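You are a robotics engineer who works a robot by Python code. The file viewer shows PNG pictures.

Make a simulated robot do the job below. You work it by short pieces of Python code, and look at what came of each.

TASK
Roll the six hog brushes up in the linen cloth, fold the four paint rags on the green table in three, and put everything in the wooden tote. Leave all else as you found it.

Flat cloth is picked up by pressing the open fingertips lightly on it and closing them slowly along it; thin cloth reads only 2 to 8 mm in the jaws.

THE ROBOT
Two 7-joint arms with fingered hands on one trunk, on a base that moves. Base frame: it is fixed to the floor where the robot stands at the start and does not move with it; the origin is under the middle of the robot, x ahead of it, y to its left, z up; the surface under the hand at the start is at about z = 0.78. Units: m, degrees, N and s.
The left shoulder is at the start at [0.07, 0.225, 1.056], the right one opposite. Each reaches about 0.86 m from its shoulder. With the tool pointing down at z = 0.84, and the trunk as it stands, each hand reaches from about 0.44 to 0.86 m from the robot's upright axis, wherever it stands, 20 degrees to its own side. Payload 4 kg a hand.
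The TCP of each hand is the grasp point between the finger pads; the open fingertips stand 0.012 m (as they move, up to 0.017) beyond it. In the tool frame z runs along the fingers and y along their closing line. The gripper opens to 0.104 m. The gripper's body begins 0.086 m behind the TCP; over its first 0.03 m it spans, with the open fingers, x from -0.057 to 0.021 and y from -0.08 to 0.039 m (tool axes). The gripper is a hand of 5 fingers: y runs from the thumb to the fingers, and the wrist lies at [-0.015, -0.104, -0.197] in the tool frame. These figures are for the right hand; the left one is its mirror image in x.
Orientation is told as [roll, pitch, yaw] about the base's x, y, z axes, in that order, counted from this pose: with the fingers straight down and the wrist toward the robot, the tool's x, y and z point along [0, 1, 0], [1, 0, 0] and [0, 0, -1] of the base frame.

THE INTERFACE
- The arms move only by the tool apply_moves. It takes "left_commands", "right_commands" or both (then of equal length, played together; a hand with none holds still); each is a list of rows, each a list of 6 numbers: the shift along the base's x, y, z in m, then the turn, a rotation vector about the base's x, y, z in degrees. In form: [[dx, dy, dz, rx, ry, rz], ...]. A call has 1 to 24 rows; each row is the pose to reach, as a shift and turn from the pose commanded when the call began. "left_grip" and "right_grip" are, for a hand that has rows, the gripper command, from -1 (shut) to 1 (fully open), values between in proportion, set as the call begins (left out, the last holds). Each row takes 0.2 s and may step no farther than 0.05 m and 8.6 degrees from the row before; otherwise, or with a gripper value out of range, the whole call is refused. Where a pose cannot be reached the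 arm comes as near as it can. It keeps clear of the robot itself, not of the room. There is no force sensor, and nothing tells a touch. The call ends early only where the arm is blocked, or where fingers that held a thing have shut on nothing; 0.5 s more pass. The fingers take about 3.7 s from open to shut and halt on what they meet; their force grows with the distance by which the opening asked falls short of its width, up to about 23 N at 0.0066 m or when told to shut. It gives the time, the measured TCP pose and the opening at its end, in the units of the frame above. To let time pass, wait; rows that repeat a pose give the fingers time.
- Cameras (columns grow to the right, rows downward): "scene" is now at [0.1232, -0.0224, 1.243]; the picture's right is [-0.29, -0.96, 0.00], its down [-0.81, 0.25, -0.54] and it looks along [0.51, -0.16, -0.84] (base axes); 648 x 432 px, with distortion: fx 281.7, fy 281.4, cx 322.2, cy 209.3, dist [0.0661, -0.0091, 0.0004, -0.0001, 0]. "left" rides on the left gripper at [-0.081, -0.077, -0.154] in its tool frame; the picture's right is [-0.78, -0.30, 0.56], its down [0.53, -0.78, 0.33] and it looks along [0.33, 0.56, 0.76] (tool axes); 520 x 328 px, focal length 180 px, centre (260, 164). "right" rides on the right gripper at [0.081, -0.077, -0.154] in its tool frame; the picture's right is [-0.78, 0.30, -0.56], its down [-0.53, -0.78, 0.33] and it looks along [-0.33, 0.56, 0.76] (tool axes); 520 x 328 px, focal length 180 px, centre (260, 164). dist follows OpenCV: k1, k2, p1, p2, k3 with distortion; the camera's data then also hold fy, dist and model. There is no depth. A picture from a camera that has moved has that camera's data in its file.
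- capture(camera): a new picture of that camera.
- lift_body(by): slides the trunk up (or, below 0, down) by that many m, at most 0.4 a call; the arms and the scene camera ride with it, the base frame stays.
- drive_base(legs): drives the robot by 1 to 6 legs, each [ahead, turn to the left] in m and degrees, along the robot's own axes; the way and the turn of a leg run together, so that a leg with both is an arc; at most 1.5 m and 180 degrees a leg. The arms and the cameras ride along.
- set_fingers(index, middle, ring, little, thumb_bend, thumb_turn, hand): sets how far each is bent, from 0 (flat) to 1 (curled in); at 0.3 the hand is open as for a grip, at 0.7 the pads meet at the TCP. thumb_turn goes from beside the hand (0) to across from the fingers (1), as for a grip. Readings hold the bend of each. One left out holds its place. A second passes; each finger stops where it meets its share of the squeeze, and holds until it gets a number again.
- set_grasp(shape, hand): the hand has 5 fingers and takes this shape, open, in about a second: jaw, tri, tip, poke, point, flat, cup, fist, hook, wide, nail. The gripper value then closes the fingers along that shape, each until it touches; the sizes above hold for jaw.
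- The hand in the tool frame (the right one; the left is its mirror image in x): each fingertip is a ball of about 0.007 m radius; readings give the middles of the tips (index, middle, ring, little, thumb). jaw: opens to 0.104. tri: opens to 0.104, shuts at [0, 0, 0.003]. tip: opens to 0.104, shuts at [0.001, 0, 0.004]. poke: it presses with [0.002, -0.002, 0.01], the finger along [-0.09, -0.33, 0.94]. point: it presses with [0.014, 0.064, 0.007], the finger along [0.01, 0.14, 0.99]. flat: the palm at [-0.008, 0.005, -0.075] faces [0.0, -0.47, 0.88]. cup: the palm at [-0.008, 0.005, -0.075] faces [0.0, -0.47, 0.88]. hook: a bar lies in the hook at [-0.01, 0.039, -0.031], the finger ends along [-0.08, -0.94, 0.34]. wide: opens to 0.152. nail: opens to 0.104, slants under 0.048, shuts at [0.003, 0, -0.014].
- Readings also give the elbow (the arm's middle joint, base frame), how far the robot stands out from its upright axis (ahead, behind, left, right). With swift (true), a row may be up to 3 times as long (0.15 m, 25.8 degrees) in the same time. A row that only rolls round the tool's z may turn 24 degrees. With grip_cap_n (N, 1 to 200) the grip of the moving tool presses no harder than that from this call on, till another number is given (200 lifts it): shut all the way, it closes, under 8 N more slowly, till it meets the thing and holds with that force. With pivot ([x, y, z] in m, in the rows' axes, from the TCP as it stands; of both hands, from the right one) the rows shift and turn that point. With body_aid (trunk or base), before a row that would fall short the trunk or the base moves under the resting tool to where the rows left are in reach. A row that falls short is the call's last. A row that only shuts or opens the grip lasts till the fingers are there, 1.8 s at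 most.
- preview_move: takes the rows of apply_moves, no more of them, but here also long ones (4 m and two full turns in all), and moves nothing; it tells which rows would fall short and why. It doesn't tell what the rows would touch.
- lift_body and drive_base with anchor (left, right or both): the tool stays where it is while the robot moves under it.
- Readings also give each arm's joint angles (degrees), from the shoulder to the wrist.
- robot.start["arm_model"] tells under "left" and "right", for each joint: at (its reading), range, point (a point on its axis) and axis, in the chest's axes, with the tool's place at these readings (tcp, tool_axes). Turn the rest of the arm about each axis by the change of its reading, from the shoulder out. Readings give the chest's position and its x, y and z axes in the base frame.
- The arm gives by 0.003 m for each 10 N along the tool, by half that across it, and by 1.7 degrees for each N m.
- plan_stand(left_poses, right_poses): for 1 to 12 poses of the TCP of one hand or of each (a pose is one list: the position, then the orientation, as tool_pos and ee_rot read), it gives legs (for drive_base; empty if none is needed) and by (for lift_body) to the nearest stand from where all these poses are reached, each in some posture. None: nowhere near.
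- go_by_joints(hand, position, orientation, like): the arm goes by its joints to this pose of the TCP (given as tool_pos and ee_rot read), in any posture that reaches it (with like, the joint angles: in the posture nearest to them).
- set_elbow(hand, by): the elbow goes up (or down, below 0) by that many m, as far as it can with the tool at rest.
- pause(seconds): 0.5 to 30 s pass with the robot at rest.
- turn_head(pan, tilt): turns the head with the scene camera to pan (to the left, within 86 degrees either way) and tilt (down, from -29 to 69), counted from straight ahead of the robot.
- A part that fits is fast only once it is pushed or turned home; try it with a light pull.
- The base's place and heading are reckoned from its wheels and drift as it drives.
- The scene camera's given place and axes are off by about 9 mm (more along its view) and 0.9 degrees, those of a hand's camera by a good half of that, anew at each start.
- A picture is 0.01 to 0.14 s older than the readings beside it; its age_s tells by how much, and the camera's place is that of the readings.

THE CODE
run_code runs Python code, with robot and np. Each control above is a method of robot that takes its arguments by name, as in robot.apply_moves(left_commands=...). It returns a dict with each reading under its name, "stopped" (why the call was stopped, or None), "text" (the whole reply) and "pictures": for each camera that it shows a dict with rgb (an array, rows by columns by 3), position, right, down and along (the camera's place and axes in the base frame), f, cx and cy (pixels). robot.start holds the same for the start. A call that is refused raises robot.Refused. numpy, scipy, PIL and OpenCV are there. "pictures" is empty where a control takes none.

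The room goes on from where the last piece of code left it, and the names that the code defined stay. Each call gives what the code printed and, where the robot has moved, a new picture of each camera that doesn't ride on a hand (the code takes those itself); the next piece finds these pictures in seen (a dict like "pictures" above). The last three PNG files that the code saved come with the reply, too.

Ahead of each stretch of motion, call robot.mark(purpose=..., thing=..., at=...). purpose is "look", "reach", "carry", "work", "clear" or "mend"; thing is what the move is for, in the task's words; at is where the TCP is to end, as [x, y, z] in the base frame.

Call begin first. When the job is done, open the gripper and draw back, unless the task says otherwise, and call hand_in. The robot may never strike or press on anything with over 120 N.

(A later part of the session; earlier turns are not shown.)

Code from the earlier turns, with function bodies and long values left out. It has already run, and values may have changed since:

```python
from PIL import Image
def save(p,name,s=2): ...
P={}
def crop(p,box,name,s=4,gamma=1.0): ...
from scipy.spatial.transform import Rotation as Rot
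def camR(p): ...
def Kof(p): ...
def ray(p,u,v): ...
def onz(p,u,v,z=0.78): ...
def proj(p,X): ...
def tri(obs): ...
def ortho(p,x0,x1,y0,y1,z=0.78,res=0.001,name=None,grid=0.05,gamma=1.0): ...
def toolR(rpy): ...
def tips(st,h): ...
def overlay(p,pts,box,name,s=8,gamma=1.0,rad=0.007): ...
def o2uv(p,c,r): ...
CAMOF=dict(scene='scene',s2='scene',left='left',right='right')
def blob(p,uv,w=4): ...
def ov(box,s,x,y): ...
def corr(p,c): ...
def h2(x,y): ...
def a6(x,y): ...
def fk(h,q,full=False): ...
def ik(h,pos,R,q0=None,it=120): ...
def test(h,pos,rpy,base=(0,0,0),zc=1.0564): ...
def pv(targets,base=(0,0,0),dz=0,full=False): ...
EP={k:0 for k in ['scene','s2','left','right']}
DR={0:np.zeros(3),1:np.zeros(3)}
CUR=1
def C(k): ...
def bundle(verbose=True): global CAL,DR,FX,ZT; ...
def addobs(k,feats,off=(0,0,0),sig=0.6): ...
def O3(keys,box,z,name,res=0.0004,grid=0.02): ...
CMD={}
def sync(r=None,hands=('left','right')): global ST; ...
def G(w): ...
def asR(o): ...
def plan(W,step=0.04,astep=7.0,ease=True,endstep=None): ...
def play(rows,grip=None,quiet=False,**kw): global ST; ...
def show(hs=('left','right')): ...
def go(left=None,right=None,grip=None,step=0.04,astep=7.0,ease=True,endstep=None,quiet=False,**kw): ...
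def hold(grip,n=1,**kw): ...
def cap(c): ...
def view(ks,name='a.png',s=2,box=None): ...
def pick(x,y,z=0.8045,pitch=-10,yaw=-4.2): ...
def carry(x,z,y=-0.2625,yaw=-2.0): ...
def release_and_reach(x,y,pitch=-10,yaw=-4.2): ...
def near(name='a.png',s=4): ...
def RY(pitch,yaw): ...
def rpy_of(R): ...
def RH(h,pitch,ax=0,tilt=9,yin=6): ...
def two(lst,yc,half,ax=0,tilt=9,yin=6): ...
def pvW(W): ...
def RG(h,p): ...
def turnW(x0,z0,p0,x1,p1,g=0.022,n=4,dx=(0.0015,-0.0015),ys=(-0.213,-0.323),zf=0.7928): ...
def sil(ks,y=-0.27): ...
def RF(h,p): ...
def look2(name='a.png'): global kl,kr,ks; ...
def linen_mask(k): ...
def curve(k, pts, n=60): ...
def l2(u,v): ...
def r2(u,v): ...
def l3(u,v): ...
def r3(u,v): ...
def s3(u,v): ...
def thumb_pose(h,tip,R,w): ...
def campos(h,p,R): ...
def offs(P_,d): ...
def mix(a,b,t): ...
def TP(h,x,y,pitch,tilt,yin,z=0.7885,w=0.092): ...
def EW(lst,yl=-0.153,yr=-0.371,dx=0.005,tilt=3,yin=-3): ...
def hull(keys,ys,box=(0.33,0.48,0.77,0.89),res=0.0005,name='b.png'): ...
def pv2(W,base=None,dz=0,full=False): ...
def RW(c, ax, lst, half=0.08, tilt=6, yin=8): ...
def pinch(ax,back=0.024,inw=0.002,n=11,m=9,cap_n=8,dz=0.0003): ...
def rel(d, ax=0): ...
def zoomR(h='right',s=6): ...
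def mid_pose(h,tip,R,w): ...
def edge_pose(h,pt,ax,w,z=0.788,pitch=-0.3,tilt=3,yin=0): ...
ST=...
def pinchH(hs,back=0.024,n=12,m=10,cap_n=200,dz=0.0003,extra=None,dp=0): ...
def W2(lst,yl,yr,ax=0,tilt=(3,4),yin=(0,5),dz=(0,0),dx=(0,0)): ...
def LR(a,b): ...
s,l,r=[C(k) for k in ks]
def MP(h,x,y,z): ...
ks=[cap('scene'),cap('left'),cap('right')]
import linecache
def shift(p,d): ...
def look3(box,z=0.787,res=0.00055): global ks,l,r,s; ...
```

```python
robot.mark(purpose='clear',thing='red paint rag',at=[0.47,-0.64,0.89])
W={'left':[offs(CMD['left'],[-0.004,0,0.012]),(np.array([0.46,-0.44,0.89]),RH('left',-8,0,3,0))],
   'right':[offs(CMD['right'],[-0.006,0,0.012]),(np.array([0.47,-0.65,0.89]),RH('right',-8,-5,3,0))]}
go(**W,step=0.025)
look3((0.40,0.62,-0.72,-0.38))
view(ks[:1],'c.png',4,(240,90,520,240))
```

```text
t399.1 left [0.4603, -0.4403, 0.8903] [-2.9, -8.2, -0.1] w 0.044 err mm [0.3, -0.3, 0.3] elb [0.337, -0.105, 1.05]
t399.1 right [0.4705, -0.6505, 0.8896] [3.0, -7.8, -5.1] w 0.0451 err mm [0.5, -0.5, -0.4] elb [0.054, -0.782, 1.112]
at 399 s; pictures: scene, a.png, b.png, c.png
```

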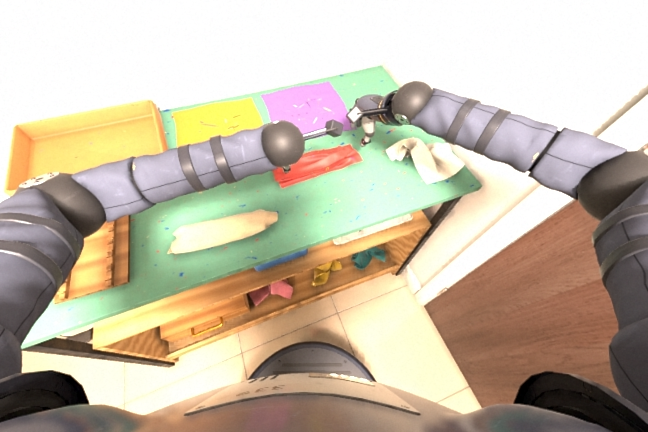

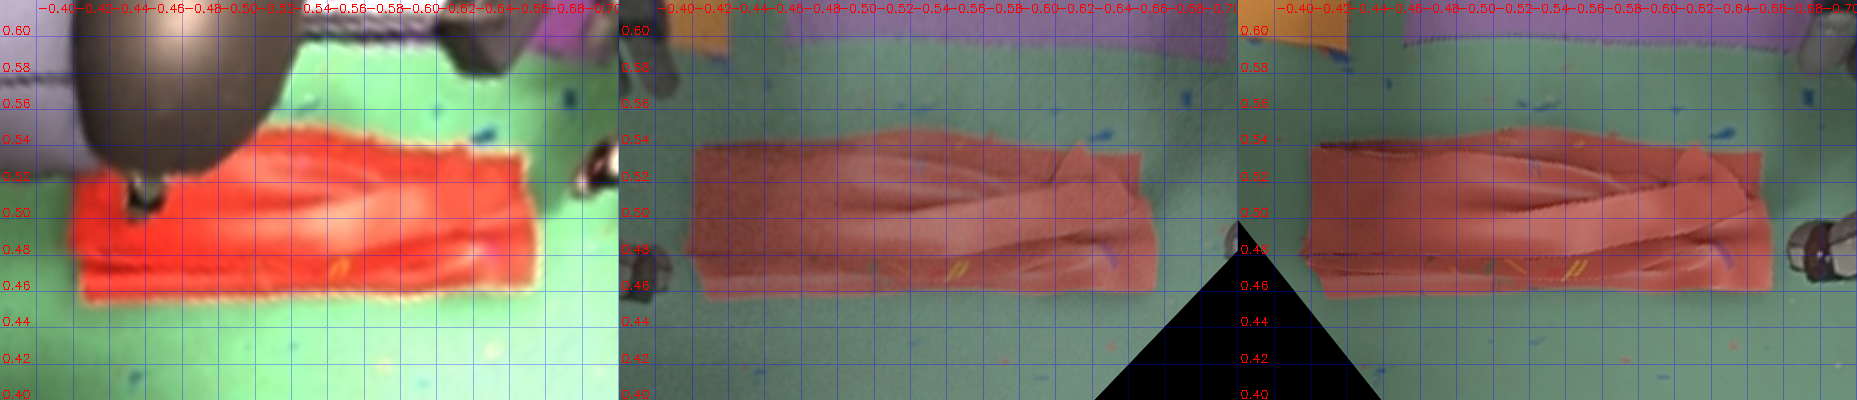

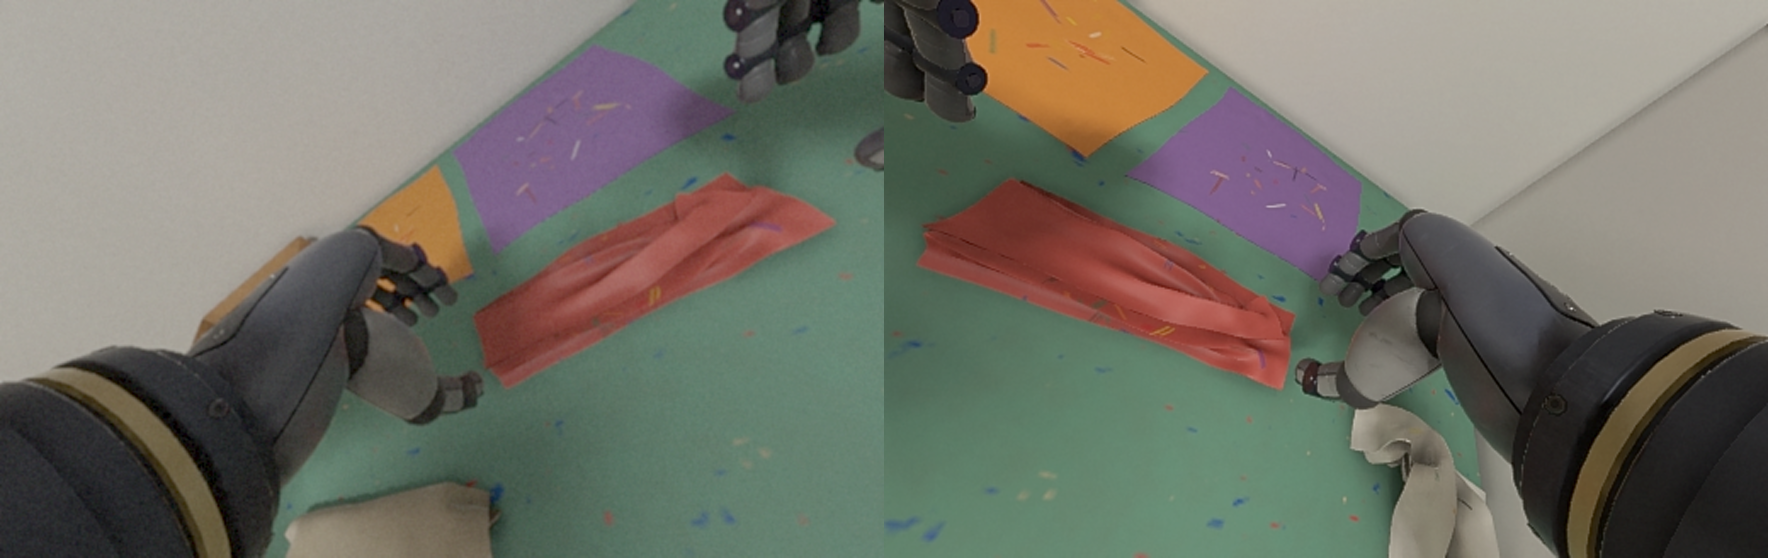

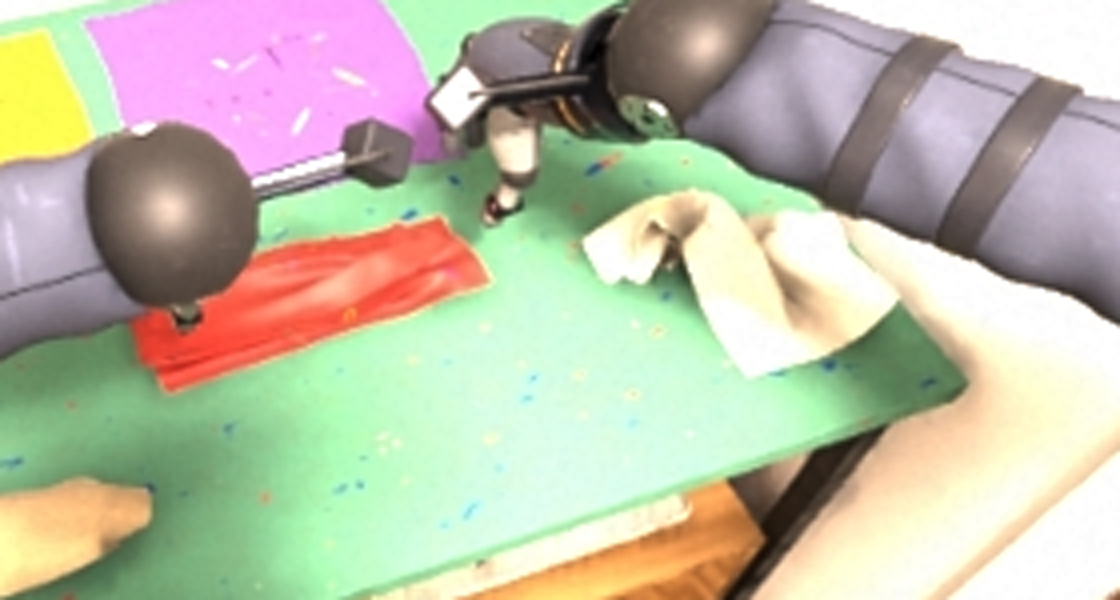

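```python
O3([ks[0],ks[2]],(0.27,0.58,-0.99,-0.68),0.787,'a.png',res=0.0004)
a=overlay(P[ks[0]],[],(378,128,484,194),None,10,2.6); b=overlay(P[ks[2]],[],(260,225,390,328),None,6,0.8)
H=max(a.shape[0],b.shape[0]); Image.fromarray(np.hstack([np.pad(i,((0,H-i.shape[0]),(0,0),(0,0))) for i in (a,b)])).save('b.png')
# earlier right-camera pictures that show the whole white rag
c=[]
for k in P:
    if CAMOF.get(k) in ('right','left') and EP.get(k)==1:
        p=C(k); X=np.array([[0.32,-0.8,0.785],[0.44,-0.95,0.785],[0.49,-0.75,0.785],[0.34,-0.92,0.785]]); d=(X-np.array(p['position']))@np.array(p['along']); uv=proj(p,X)
        if (d>0.05).all() and (uv[:,0]>0).all() and (uv[:,0]<520).all() and (uv[:,1]>0).all() and (uv[:,1]<328).all(): c.append((k,np.round(p['position'],2),uv.mean(0).round()))
print(c)
```

```text
[('right4', array([ 0.36, -0.48,  1.33]), array([261., 277.])), ('right37', array([ 0.25, -0.29,  0.98]), array([419., 269.])), ('right39', array([ 0.24, -0.29,  0.95]), array([436., 271.])), ('right41', array([ 0.24, -0.29,  0.95]), array([436., 271.])), ('right43', array([ 0.24, -0.29,  0.97]), array([426., 270.])), ('right284', array([ 0.28, -0.57,  0.96]), array([382., 266.]))]
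at 399 s; pictures: a.png, b.png
```

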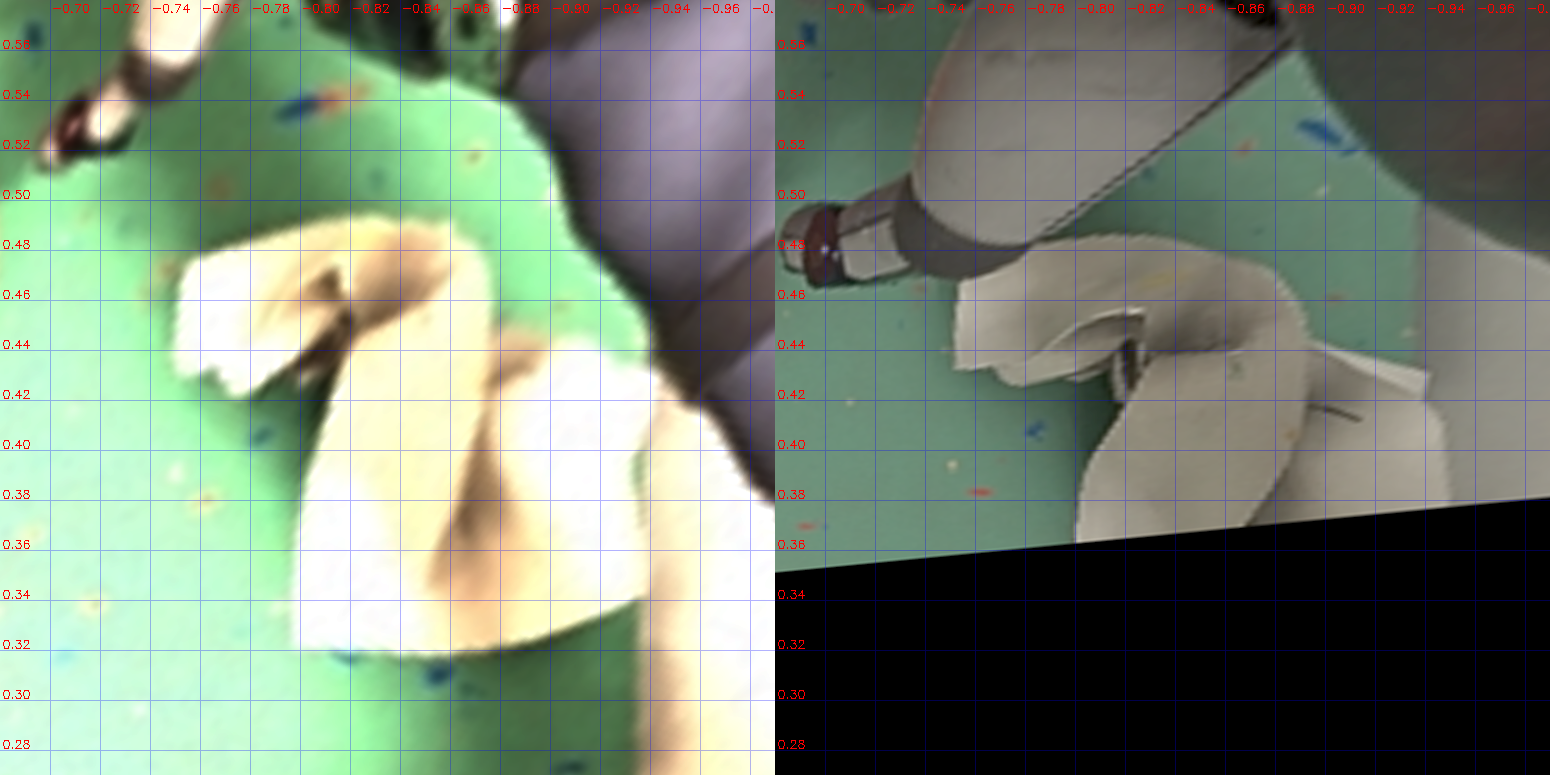

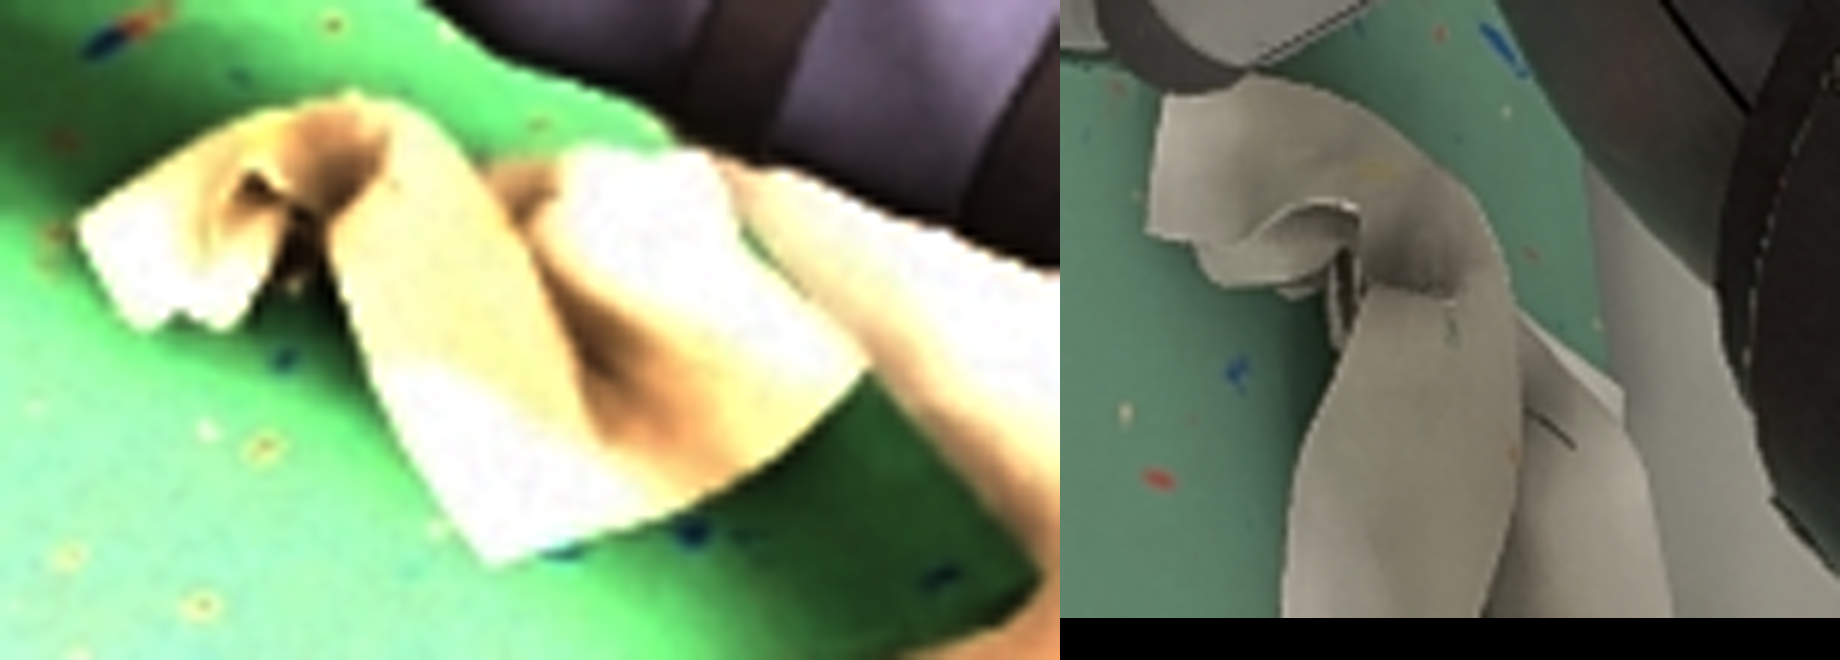

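```python
Ra=RH('right',-2,-42,3,0)
W={'right':[(np.array([0.40,-0.73,0.885]),RH('right',-5,-24,3,0)),(np.array([0.346,-0.818,0.84]),Ra)]}
o=pv2({'right':W['right']+[(np.array([0.346,-0.818,0.792]),Ra),(np.array([0.35,-0.78,1.0]),RH('right',-20,-30,3,0)),(np.array([0.36,-0.66,1.14]),RH('right',-35,-10,10,0))]},full=True); print(o['text'])
robot.mark(purpose='reach',thing='white paint rag',at=[0.346,-0.818,0.84])
go(**W,grip={'right':G(0.048)},step=0.035)
ks=[cap('scene'),cap('right')]
O3(ks,(0.27,0.52,-0.97,-0.72),0.783,'a.png',res=0.00032); view(ks[1:],'b.png',3)
```

```text
every row is in reach
right fingertips at the last pose, as now bent (base frame): [[0.386, -0.657, 1.155], [0.385, -0.674, 1.153], [0.382, -0.691, 1.153], [0.375, -0.706, 1.163], [0.337, -0.655, 1.121]]
t401.2 right [0.3459, -0.8183, 0.84] [2.9, -1.8, -41.9] w 0.0478 err mm [-0.1, -0.3, 0.0] elb [-0.049, -0.8271, 1.105]
at 401 s; pictures: scene, a.png, b.png
```

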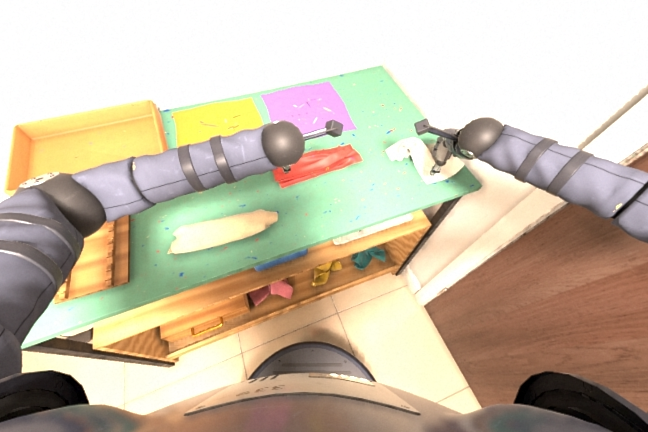

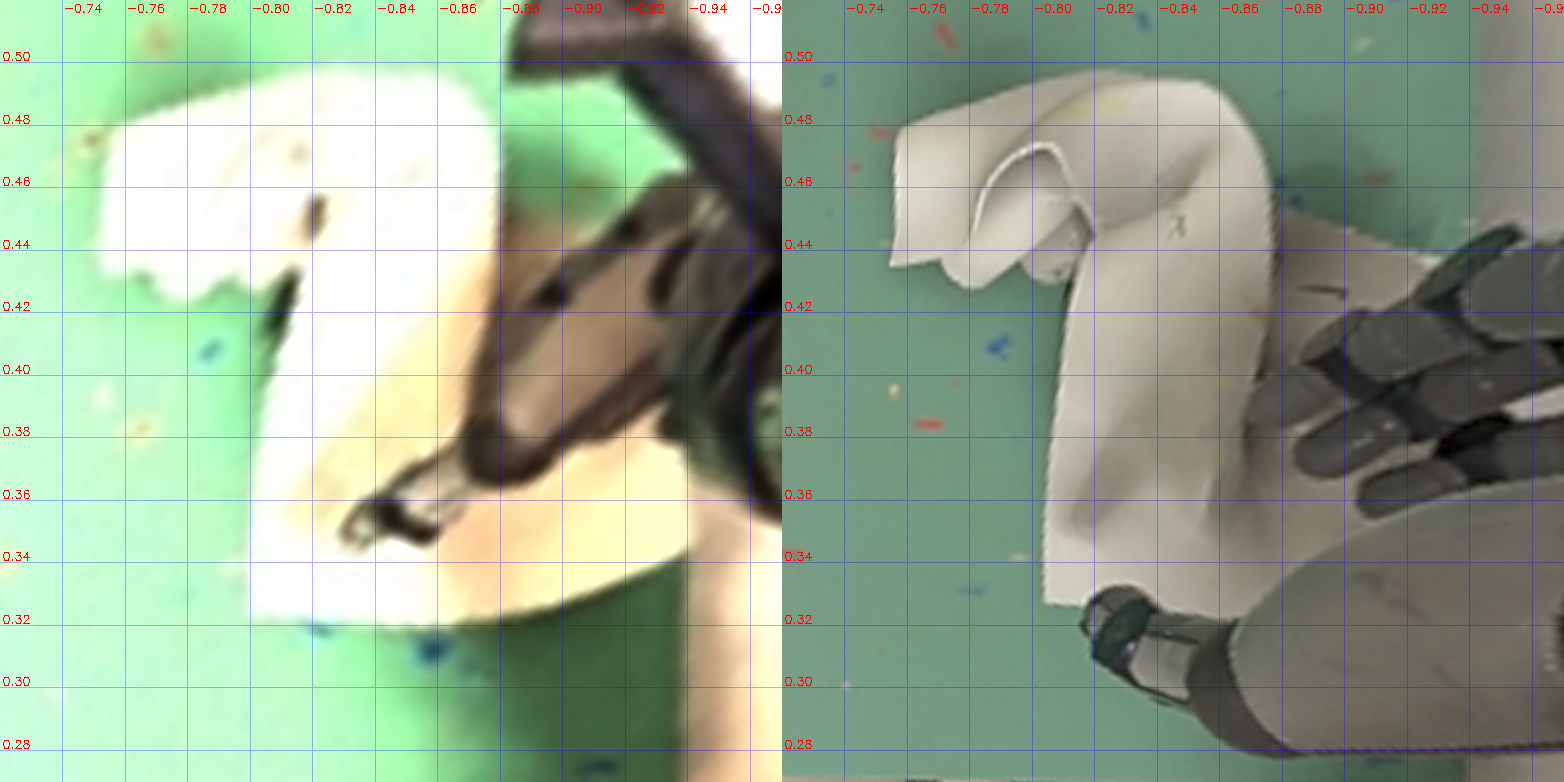

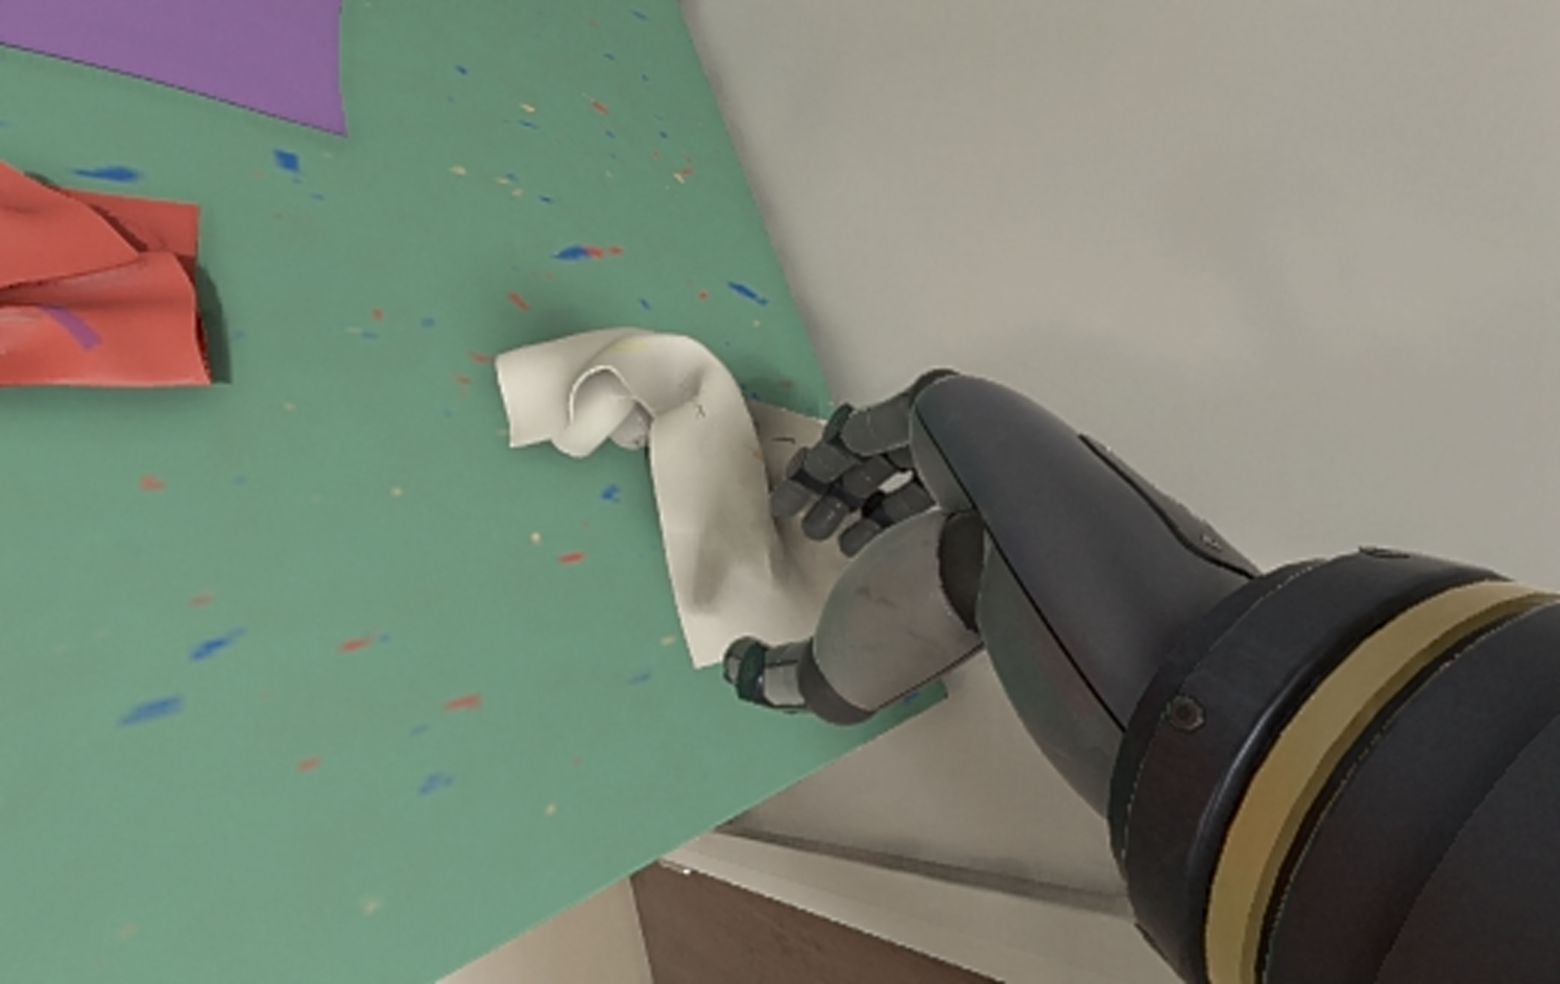

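```python
Ra=RH('right',-3,-35,3,0); w=0.042
pA=thumb_pose('right',[0.332,-0.810,0.7878],Ra,w); print(pA[0])
robot.mark(purpose='reach',thing='white paint rag',at=list(pA[0]))
go(right=[offs(pA,[0,0,0.014]),pA],grip={'right':G(w)},step=0.015,endstep=0.004)
print(tips(ST,'right').round(4))
k0=cap('right')
pinchH(['right'],back=0.017,n=10,m=8,dz=0)
print(tips(ST,'right').round(4),ST['right_bend'])
k1=cap('right'); view([k0,k1],'a.png',5,(150,110,330,290))
```

```text
[ 0.35551893 -0.82664702  0.79211007]
t402.6 right [0.3555, -0.8262, 0.794] [2.9, -2.9, -35.1] w 0.0419 err mm [-0.0, 0.4, 1.9] elb [-0.041, -0.82, 1.091]
[[ 0.3826 -0.8371  0.7921]
 [ 0.3727 -0.8507  0.7909]
 [ 0.3634 -0.866   0.793 ]
 [ 0.3552 -0.8787  0.8051]
 [ 0.3319 -0.8097  0.789 ]]
t405.1 right [0.3414, -0.8158, 0.7946] [2.9, -2.9, -35.2] w 0.0 err mm [-0.2, 1.1, 2.5] elb [-0.053, -0.823, 1.091]
[[ 0.3468 -0.8121  0.7914]
 [ 0.3353 -0.8245  0.7894]
 [ 0.3255 -0.8384  0.7928]
 [ 0.3179 -0.8512  0.8044]
 [ 0.3347 -0.8117  0.7891]] [0.7, 0.71, 0.72, 0.72, 0.7, 1.0]
at 405 s; pictures: scene, a.png
```

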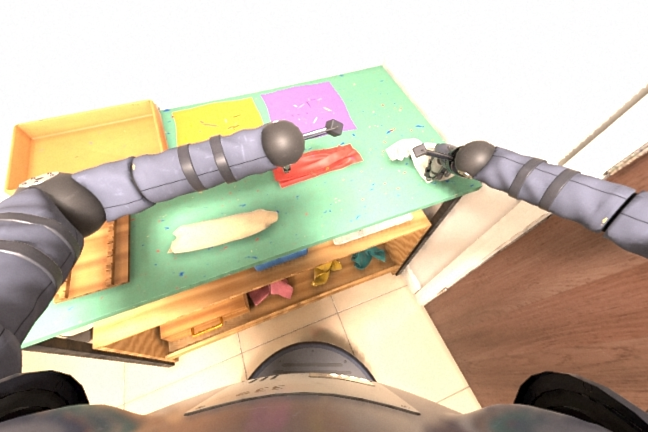

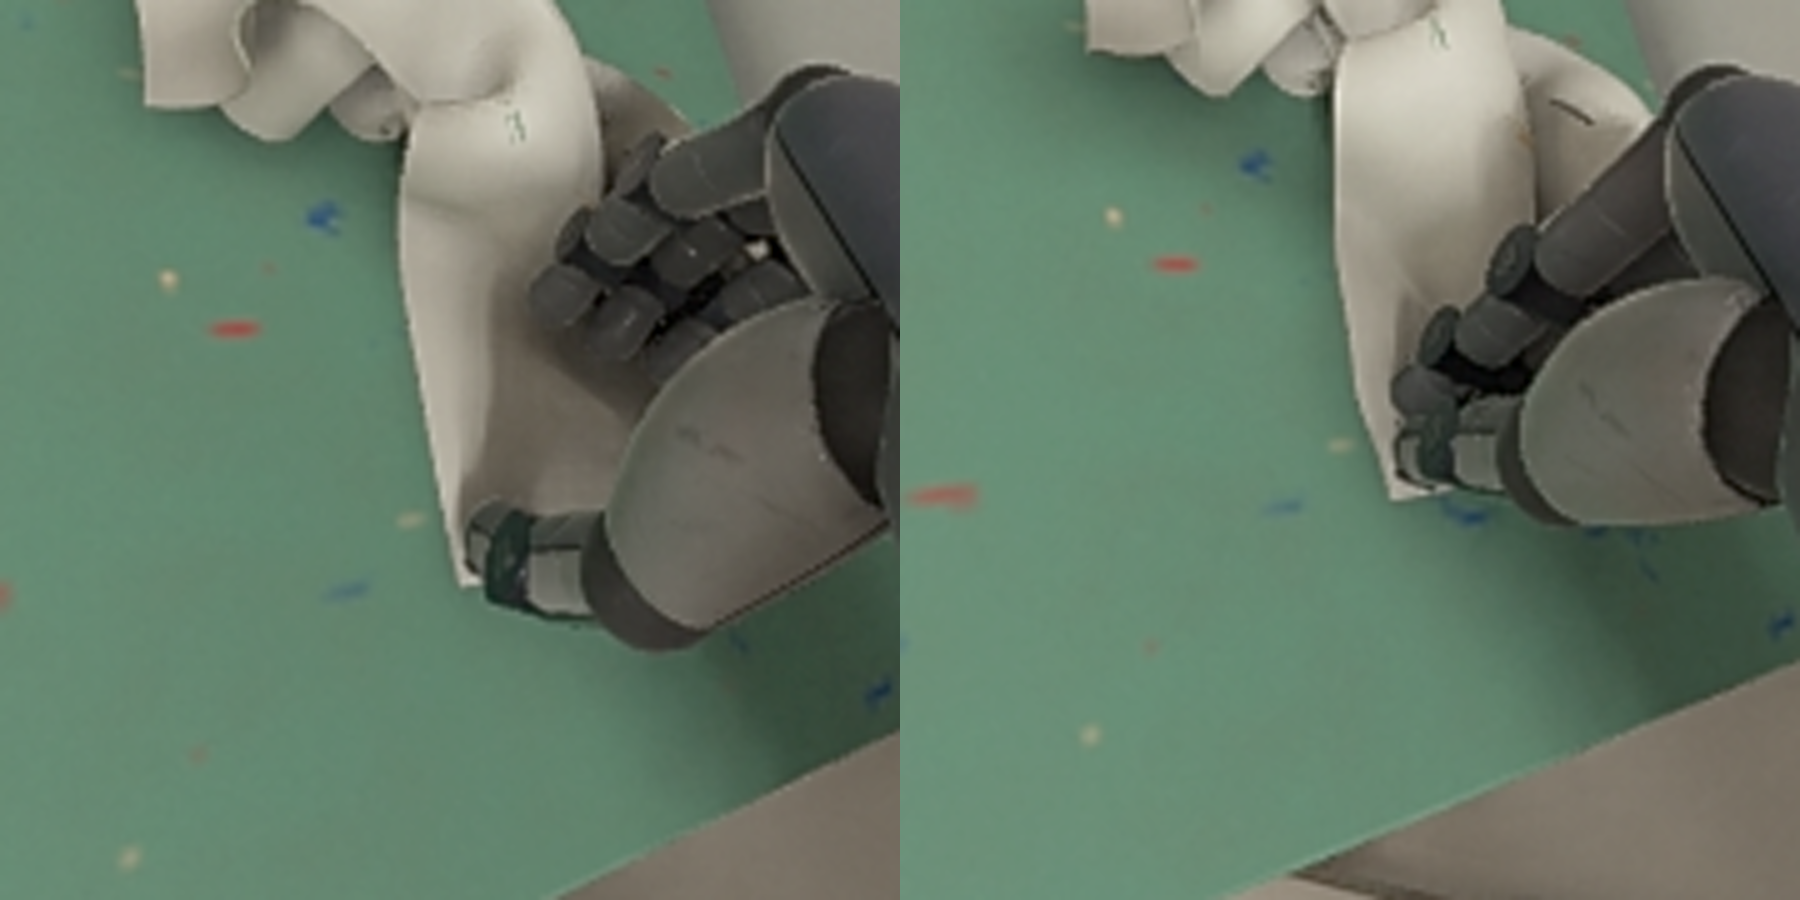

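```python
Ra=RH('right',-0.8,-33,2,0); w=0.048
pA=thumb_pose('right',[0.333,-0.810,0.7875],Ra,w); print(pA[0])
robot.mark(purpose='mend',thing='white paint rag',at=list(pA[0]))
p0=CMD['right']
rows=[]
for f,z in [(0,0.008),(0.15,0.013),(0.35,0.015),(0.55,0.015),(0.75,0.014),(0.9,0.012),(1,0.009),(1,0.006),(1,0.003),(1,0.0)]:
    p,R=mix(p0,pA,f); rows.append(np.r_[p+[0,0,z]-p0[0],Rot.from_matrix(R@p0[1].T).as_rotvec(degrees=True)])
play({'right':np.array(rows)},{'right':G(w)})
print(tips(ST,'right').round(4))
k0=cap('right'); view([k0],'a.png',5,(150,110,330,290))
```

```text
[ 0.35974885 -0.82748742  0.79074481]
t407.8 right [0.3603, -0.827, 0.7931] [2.1, -0.9, -33.0] w 0.0482 err mm [0.6, 0.5, 2.4] elb [-0.033, -0.818, 1.091]
[[ 0.3896 -0.8389  0.7898]
 [ 0.3802 -0.8531  0.7897]
 [ 0.3722 -0.8678  0.7926]
 [ 0.3657 -0.8806  0.8043]
 [ 0.3338 -0.8094  0.7896]]
at 408 s; pictures: scene, a.png
```

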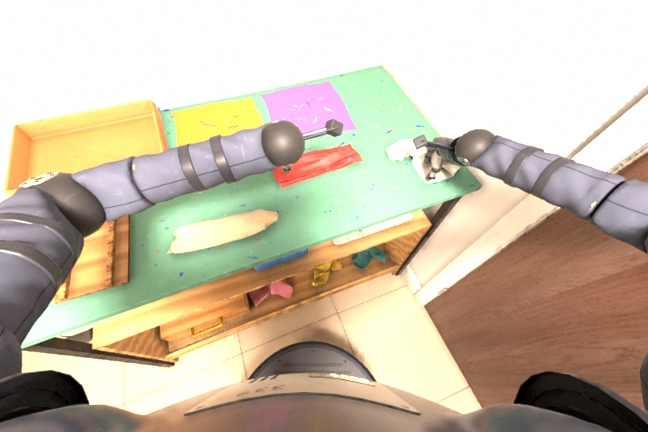

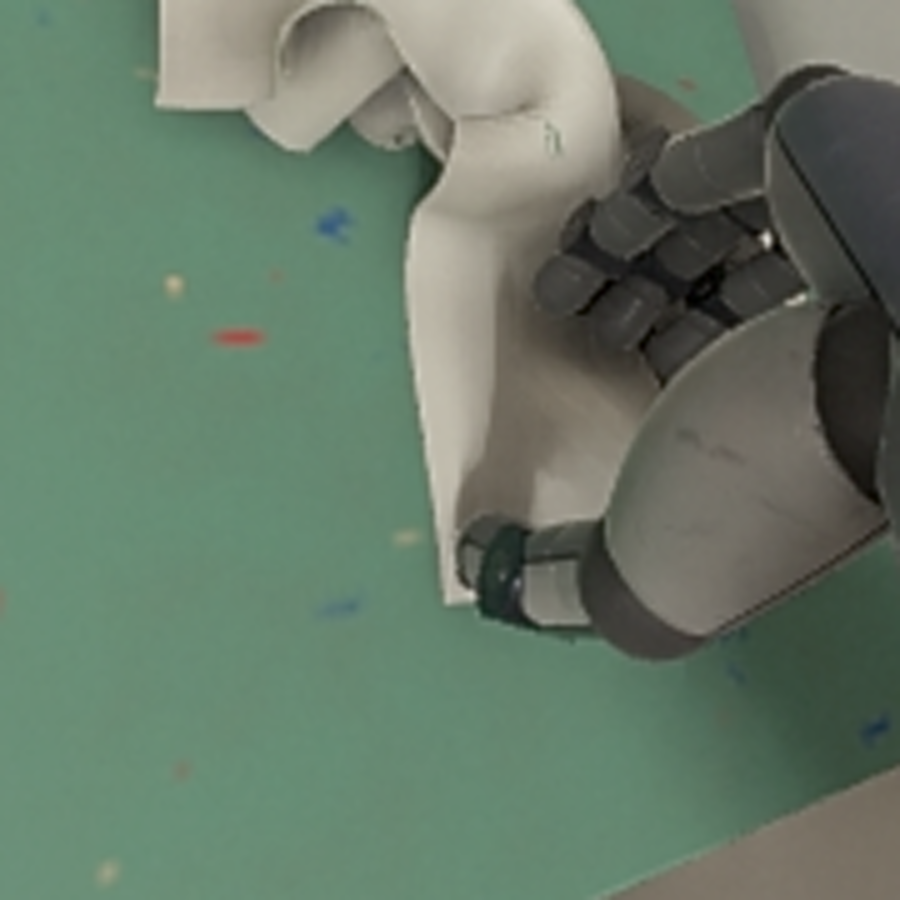

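```python
robot.mark(purpose='reach',thing='white paint rag',at=[0.343,-0.817,0.792])
pinchH(['right'],back=0.02,n=11,m=9,dz=0)
print(tips(ST,'right').round(4),ST['right_bend'])
k1=cap('right'); view([k0,k1],'a.png',5,(150,110,330,290))
```

```text
t410.6 right [0.345, -0.817, 0.7936] [2.2, -1.0, -33.0] w 0.0061 err mm [2.0, -0.4, 2.9] elb [-0.046, -0.823, 1.095]
[[ 0.3574 -0.8169  0.7894]
 [ 0.3582 -0.8387  0.7905]
 [ 0.337  -0.8447  0.7928]
 [ 0.3293 -0.859   0.8037]
 [ 0.3478 -0.8178  0.7925]] [0.66, 0.58, 0.69, 0.69, 0.7, 1.0]
at 411 s; pictures: scene, a.png
```

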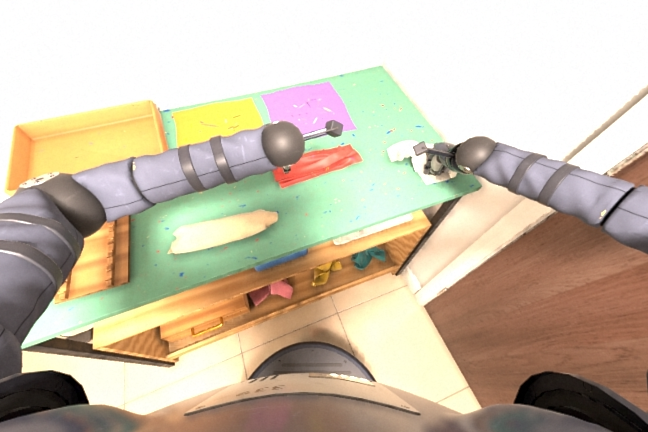

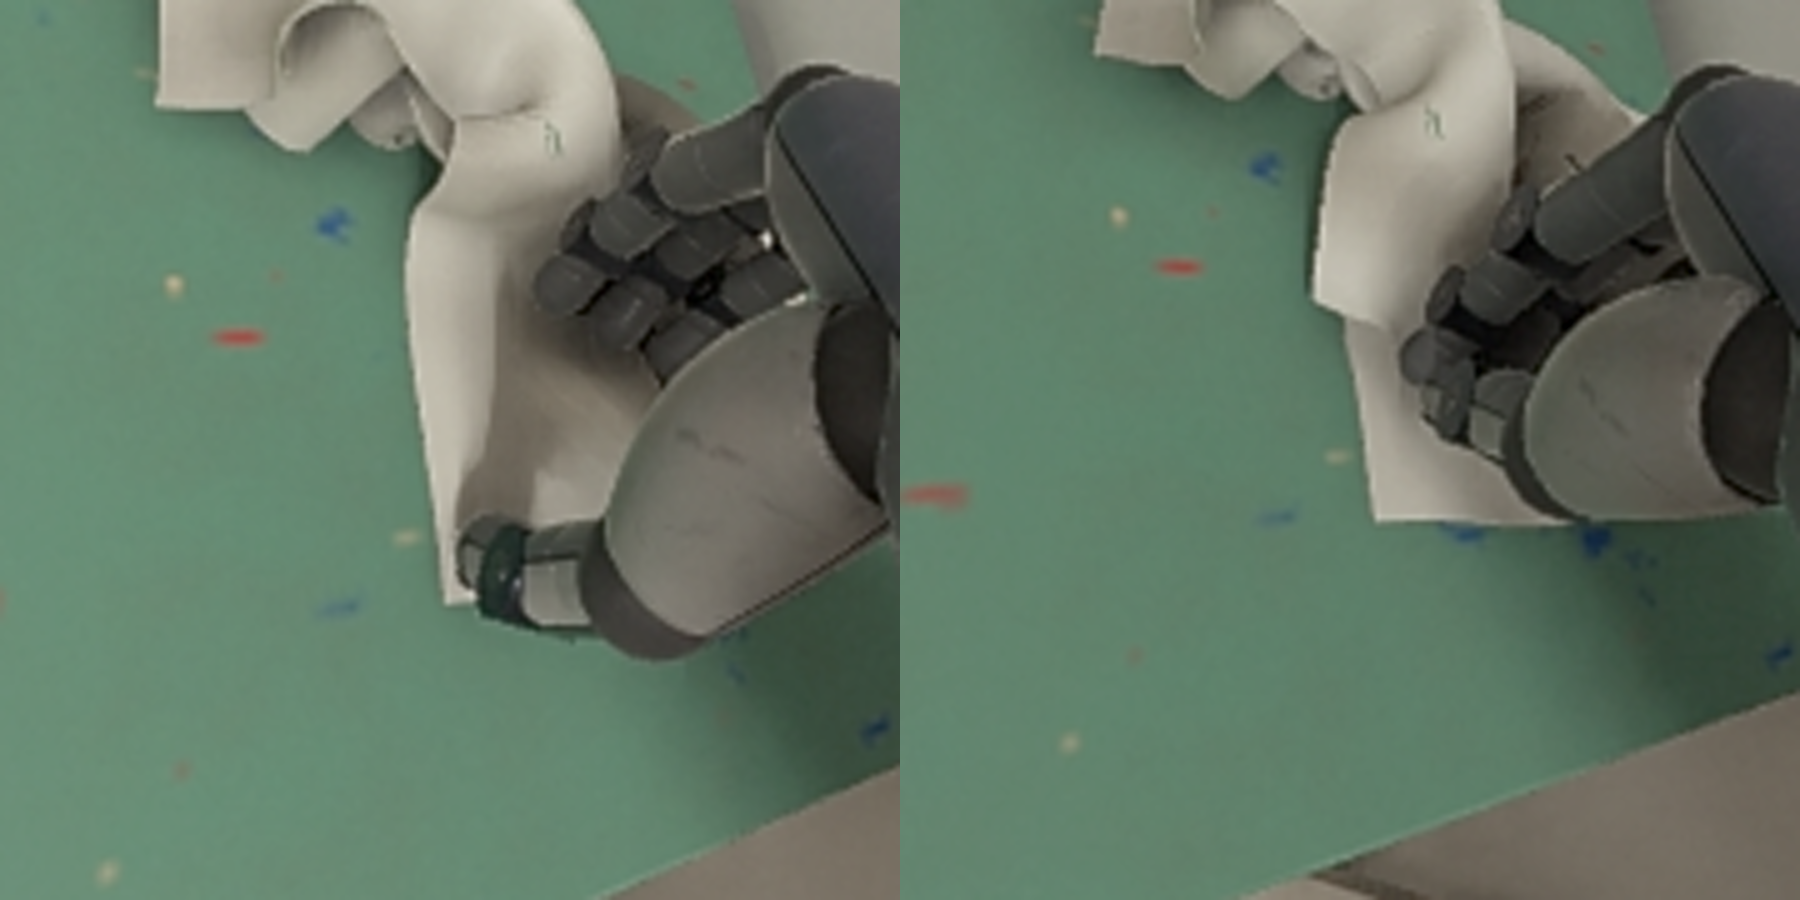

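```python
robot.mark(purpose='work',thing='white paint rag',at=[0.345,-0.805,0.84])
play({'right':np.array([[0,y,z,0,0,0] for y,z in [(0,0.002),(0,0.004),(0,0.007),(0,0.011),(0.001,0.017),(0.003,0.025),(0.006,0.035),(0.01,0.047)]])})
print(tips(ST,'right').round(4),ST['right_bend'])
k1=cap('right'); k2=cap('left'); view([k1],'a.png',5,(130,90,330,290)); view([k2],'b.png',3)
```

```text
STOPPED stopped in row 2 (right hand): the held thing left the tool; the commanded pose is now the measured one
t411.5 right [0.3432, -0.8167, 0.7941] [2.1, -0.8, -33.0] w 0.0 err mm [0.0, 0.0, 0.0] elb [-0.047, -0.823, 1.096]
[[ 0.3514 -0.8124  0.7906]
 [ 0.3498 -0.8333  0.7899]
 [ 0.3295 -0.8409  0.7923]
 [ 0.3219 -0.855   0.8044]
 [ 0.3409 -0.8194  0.7914]] [0.68, 0.64, 0.71, 0.71, 0.7, 1.0]
at 412 s; pictures: scene, a.png, b.png
```

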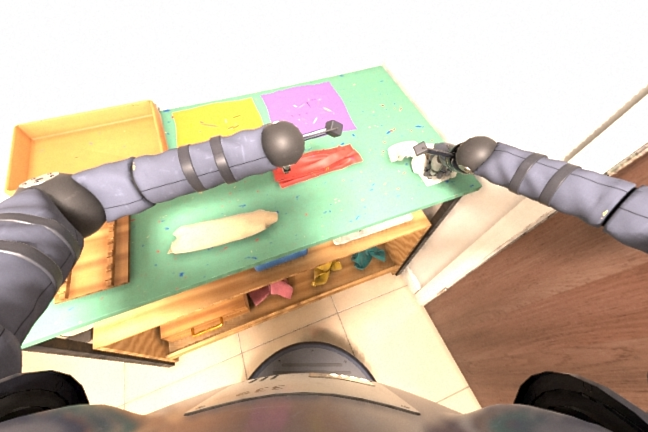

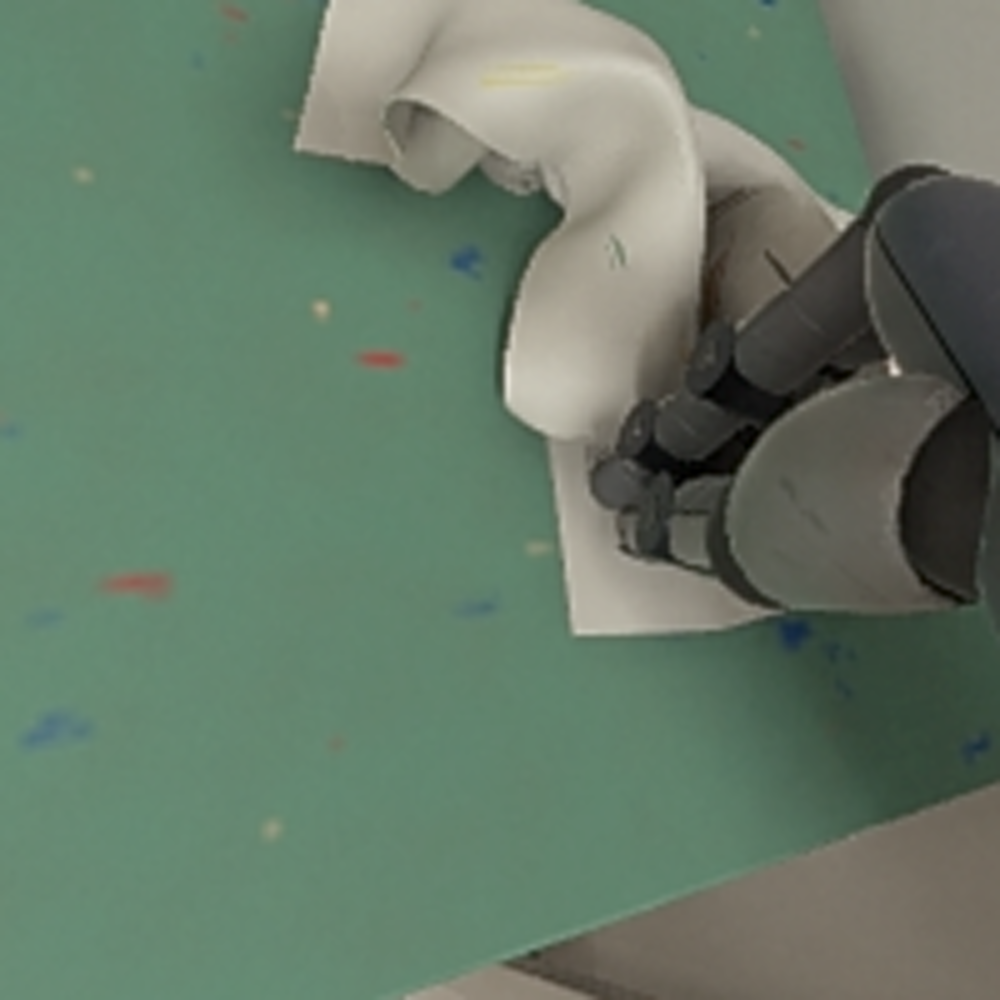

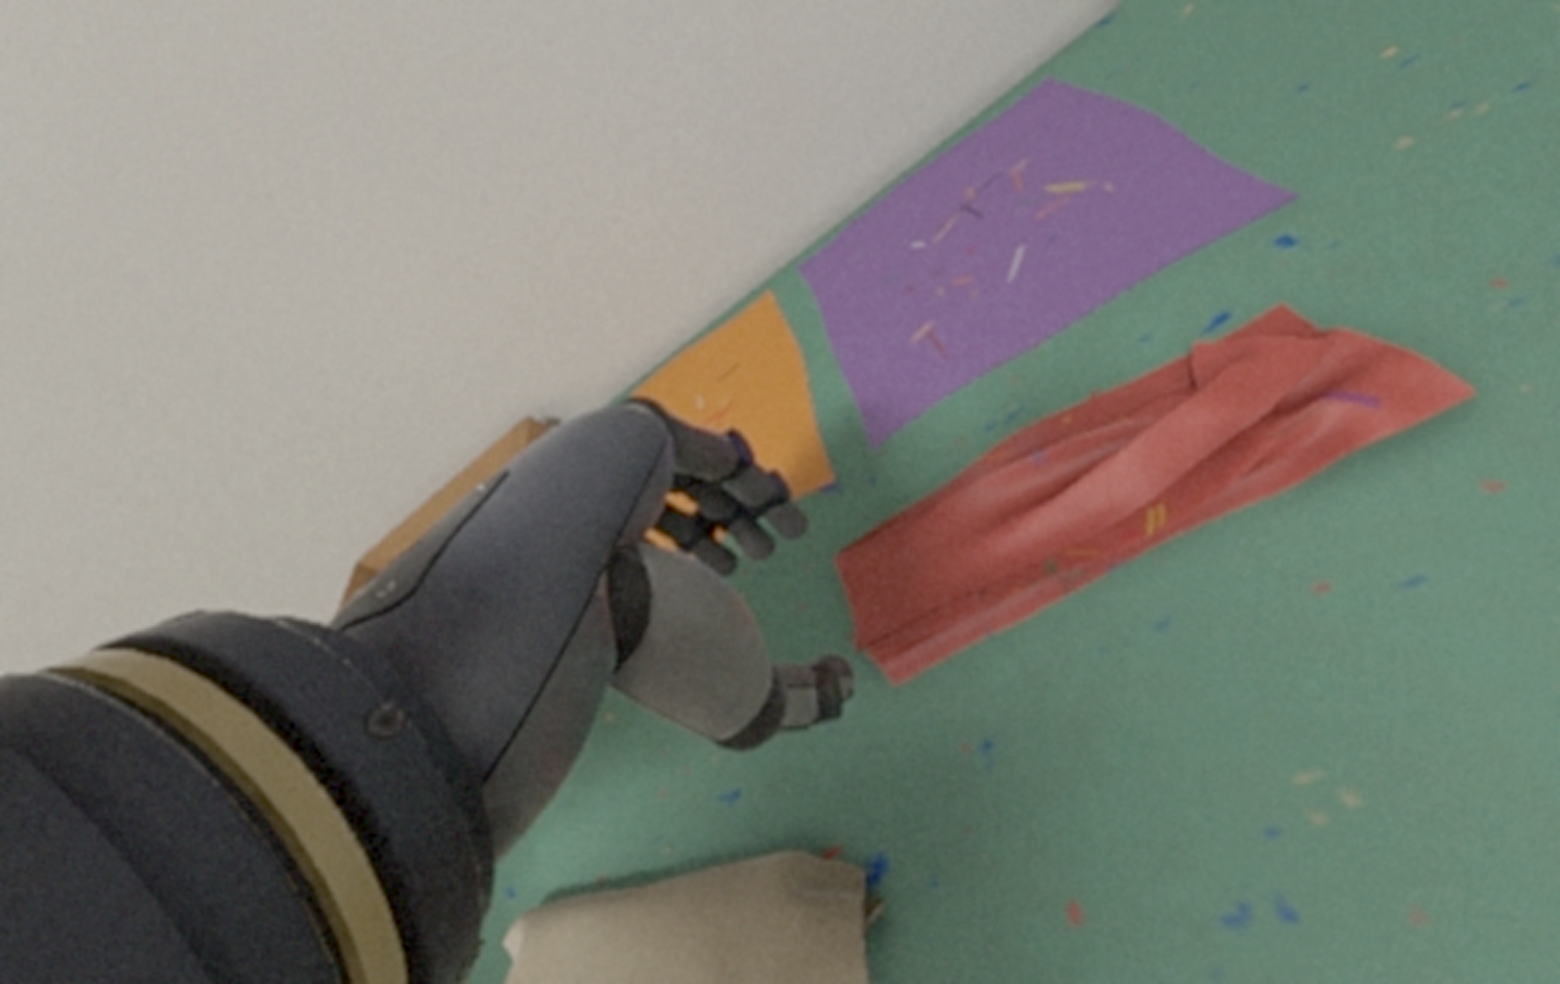

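```python
play({'right':np.array([[0,y,z,0,0,0] for y,z in [(0,0.003),(0,0.007),(0.001,0.013),(0.002,0.021),(0.005,0.032),(0.009,0.045)]])})
print(tips(ST,'right').round(4),ST['right_bend'])
k1=cap('right'); view([k1],'a.png',5,(130,90,330,290))
```

```text
t415.3 right [0.3429, -0.8081, 0.8394] [2.1, -0.7, -33.0] w 0.0 err mm [-0.3, -0.4, 0.3] elb [-0.053, -0.83, 1.112]
[[ 0.3472 -0.8026  0.8353]
 [ 0.3414 -0.8217  0.8335]
 [ 0.3306 -0.8338  0.8372]
 [ 0.3254 -0.8464  0.8497]
 [ 0.3416 -0.8109  0.8384]] [0.71, 0.69, 0.71, 0.71, 0.7, 1.0]
at 415 s; pictures: scene, a.png
```

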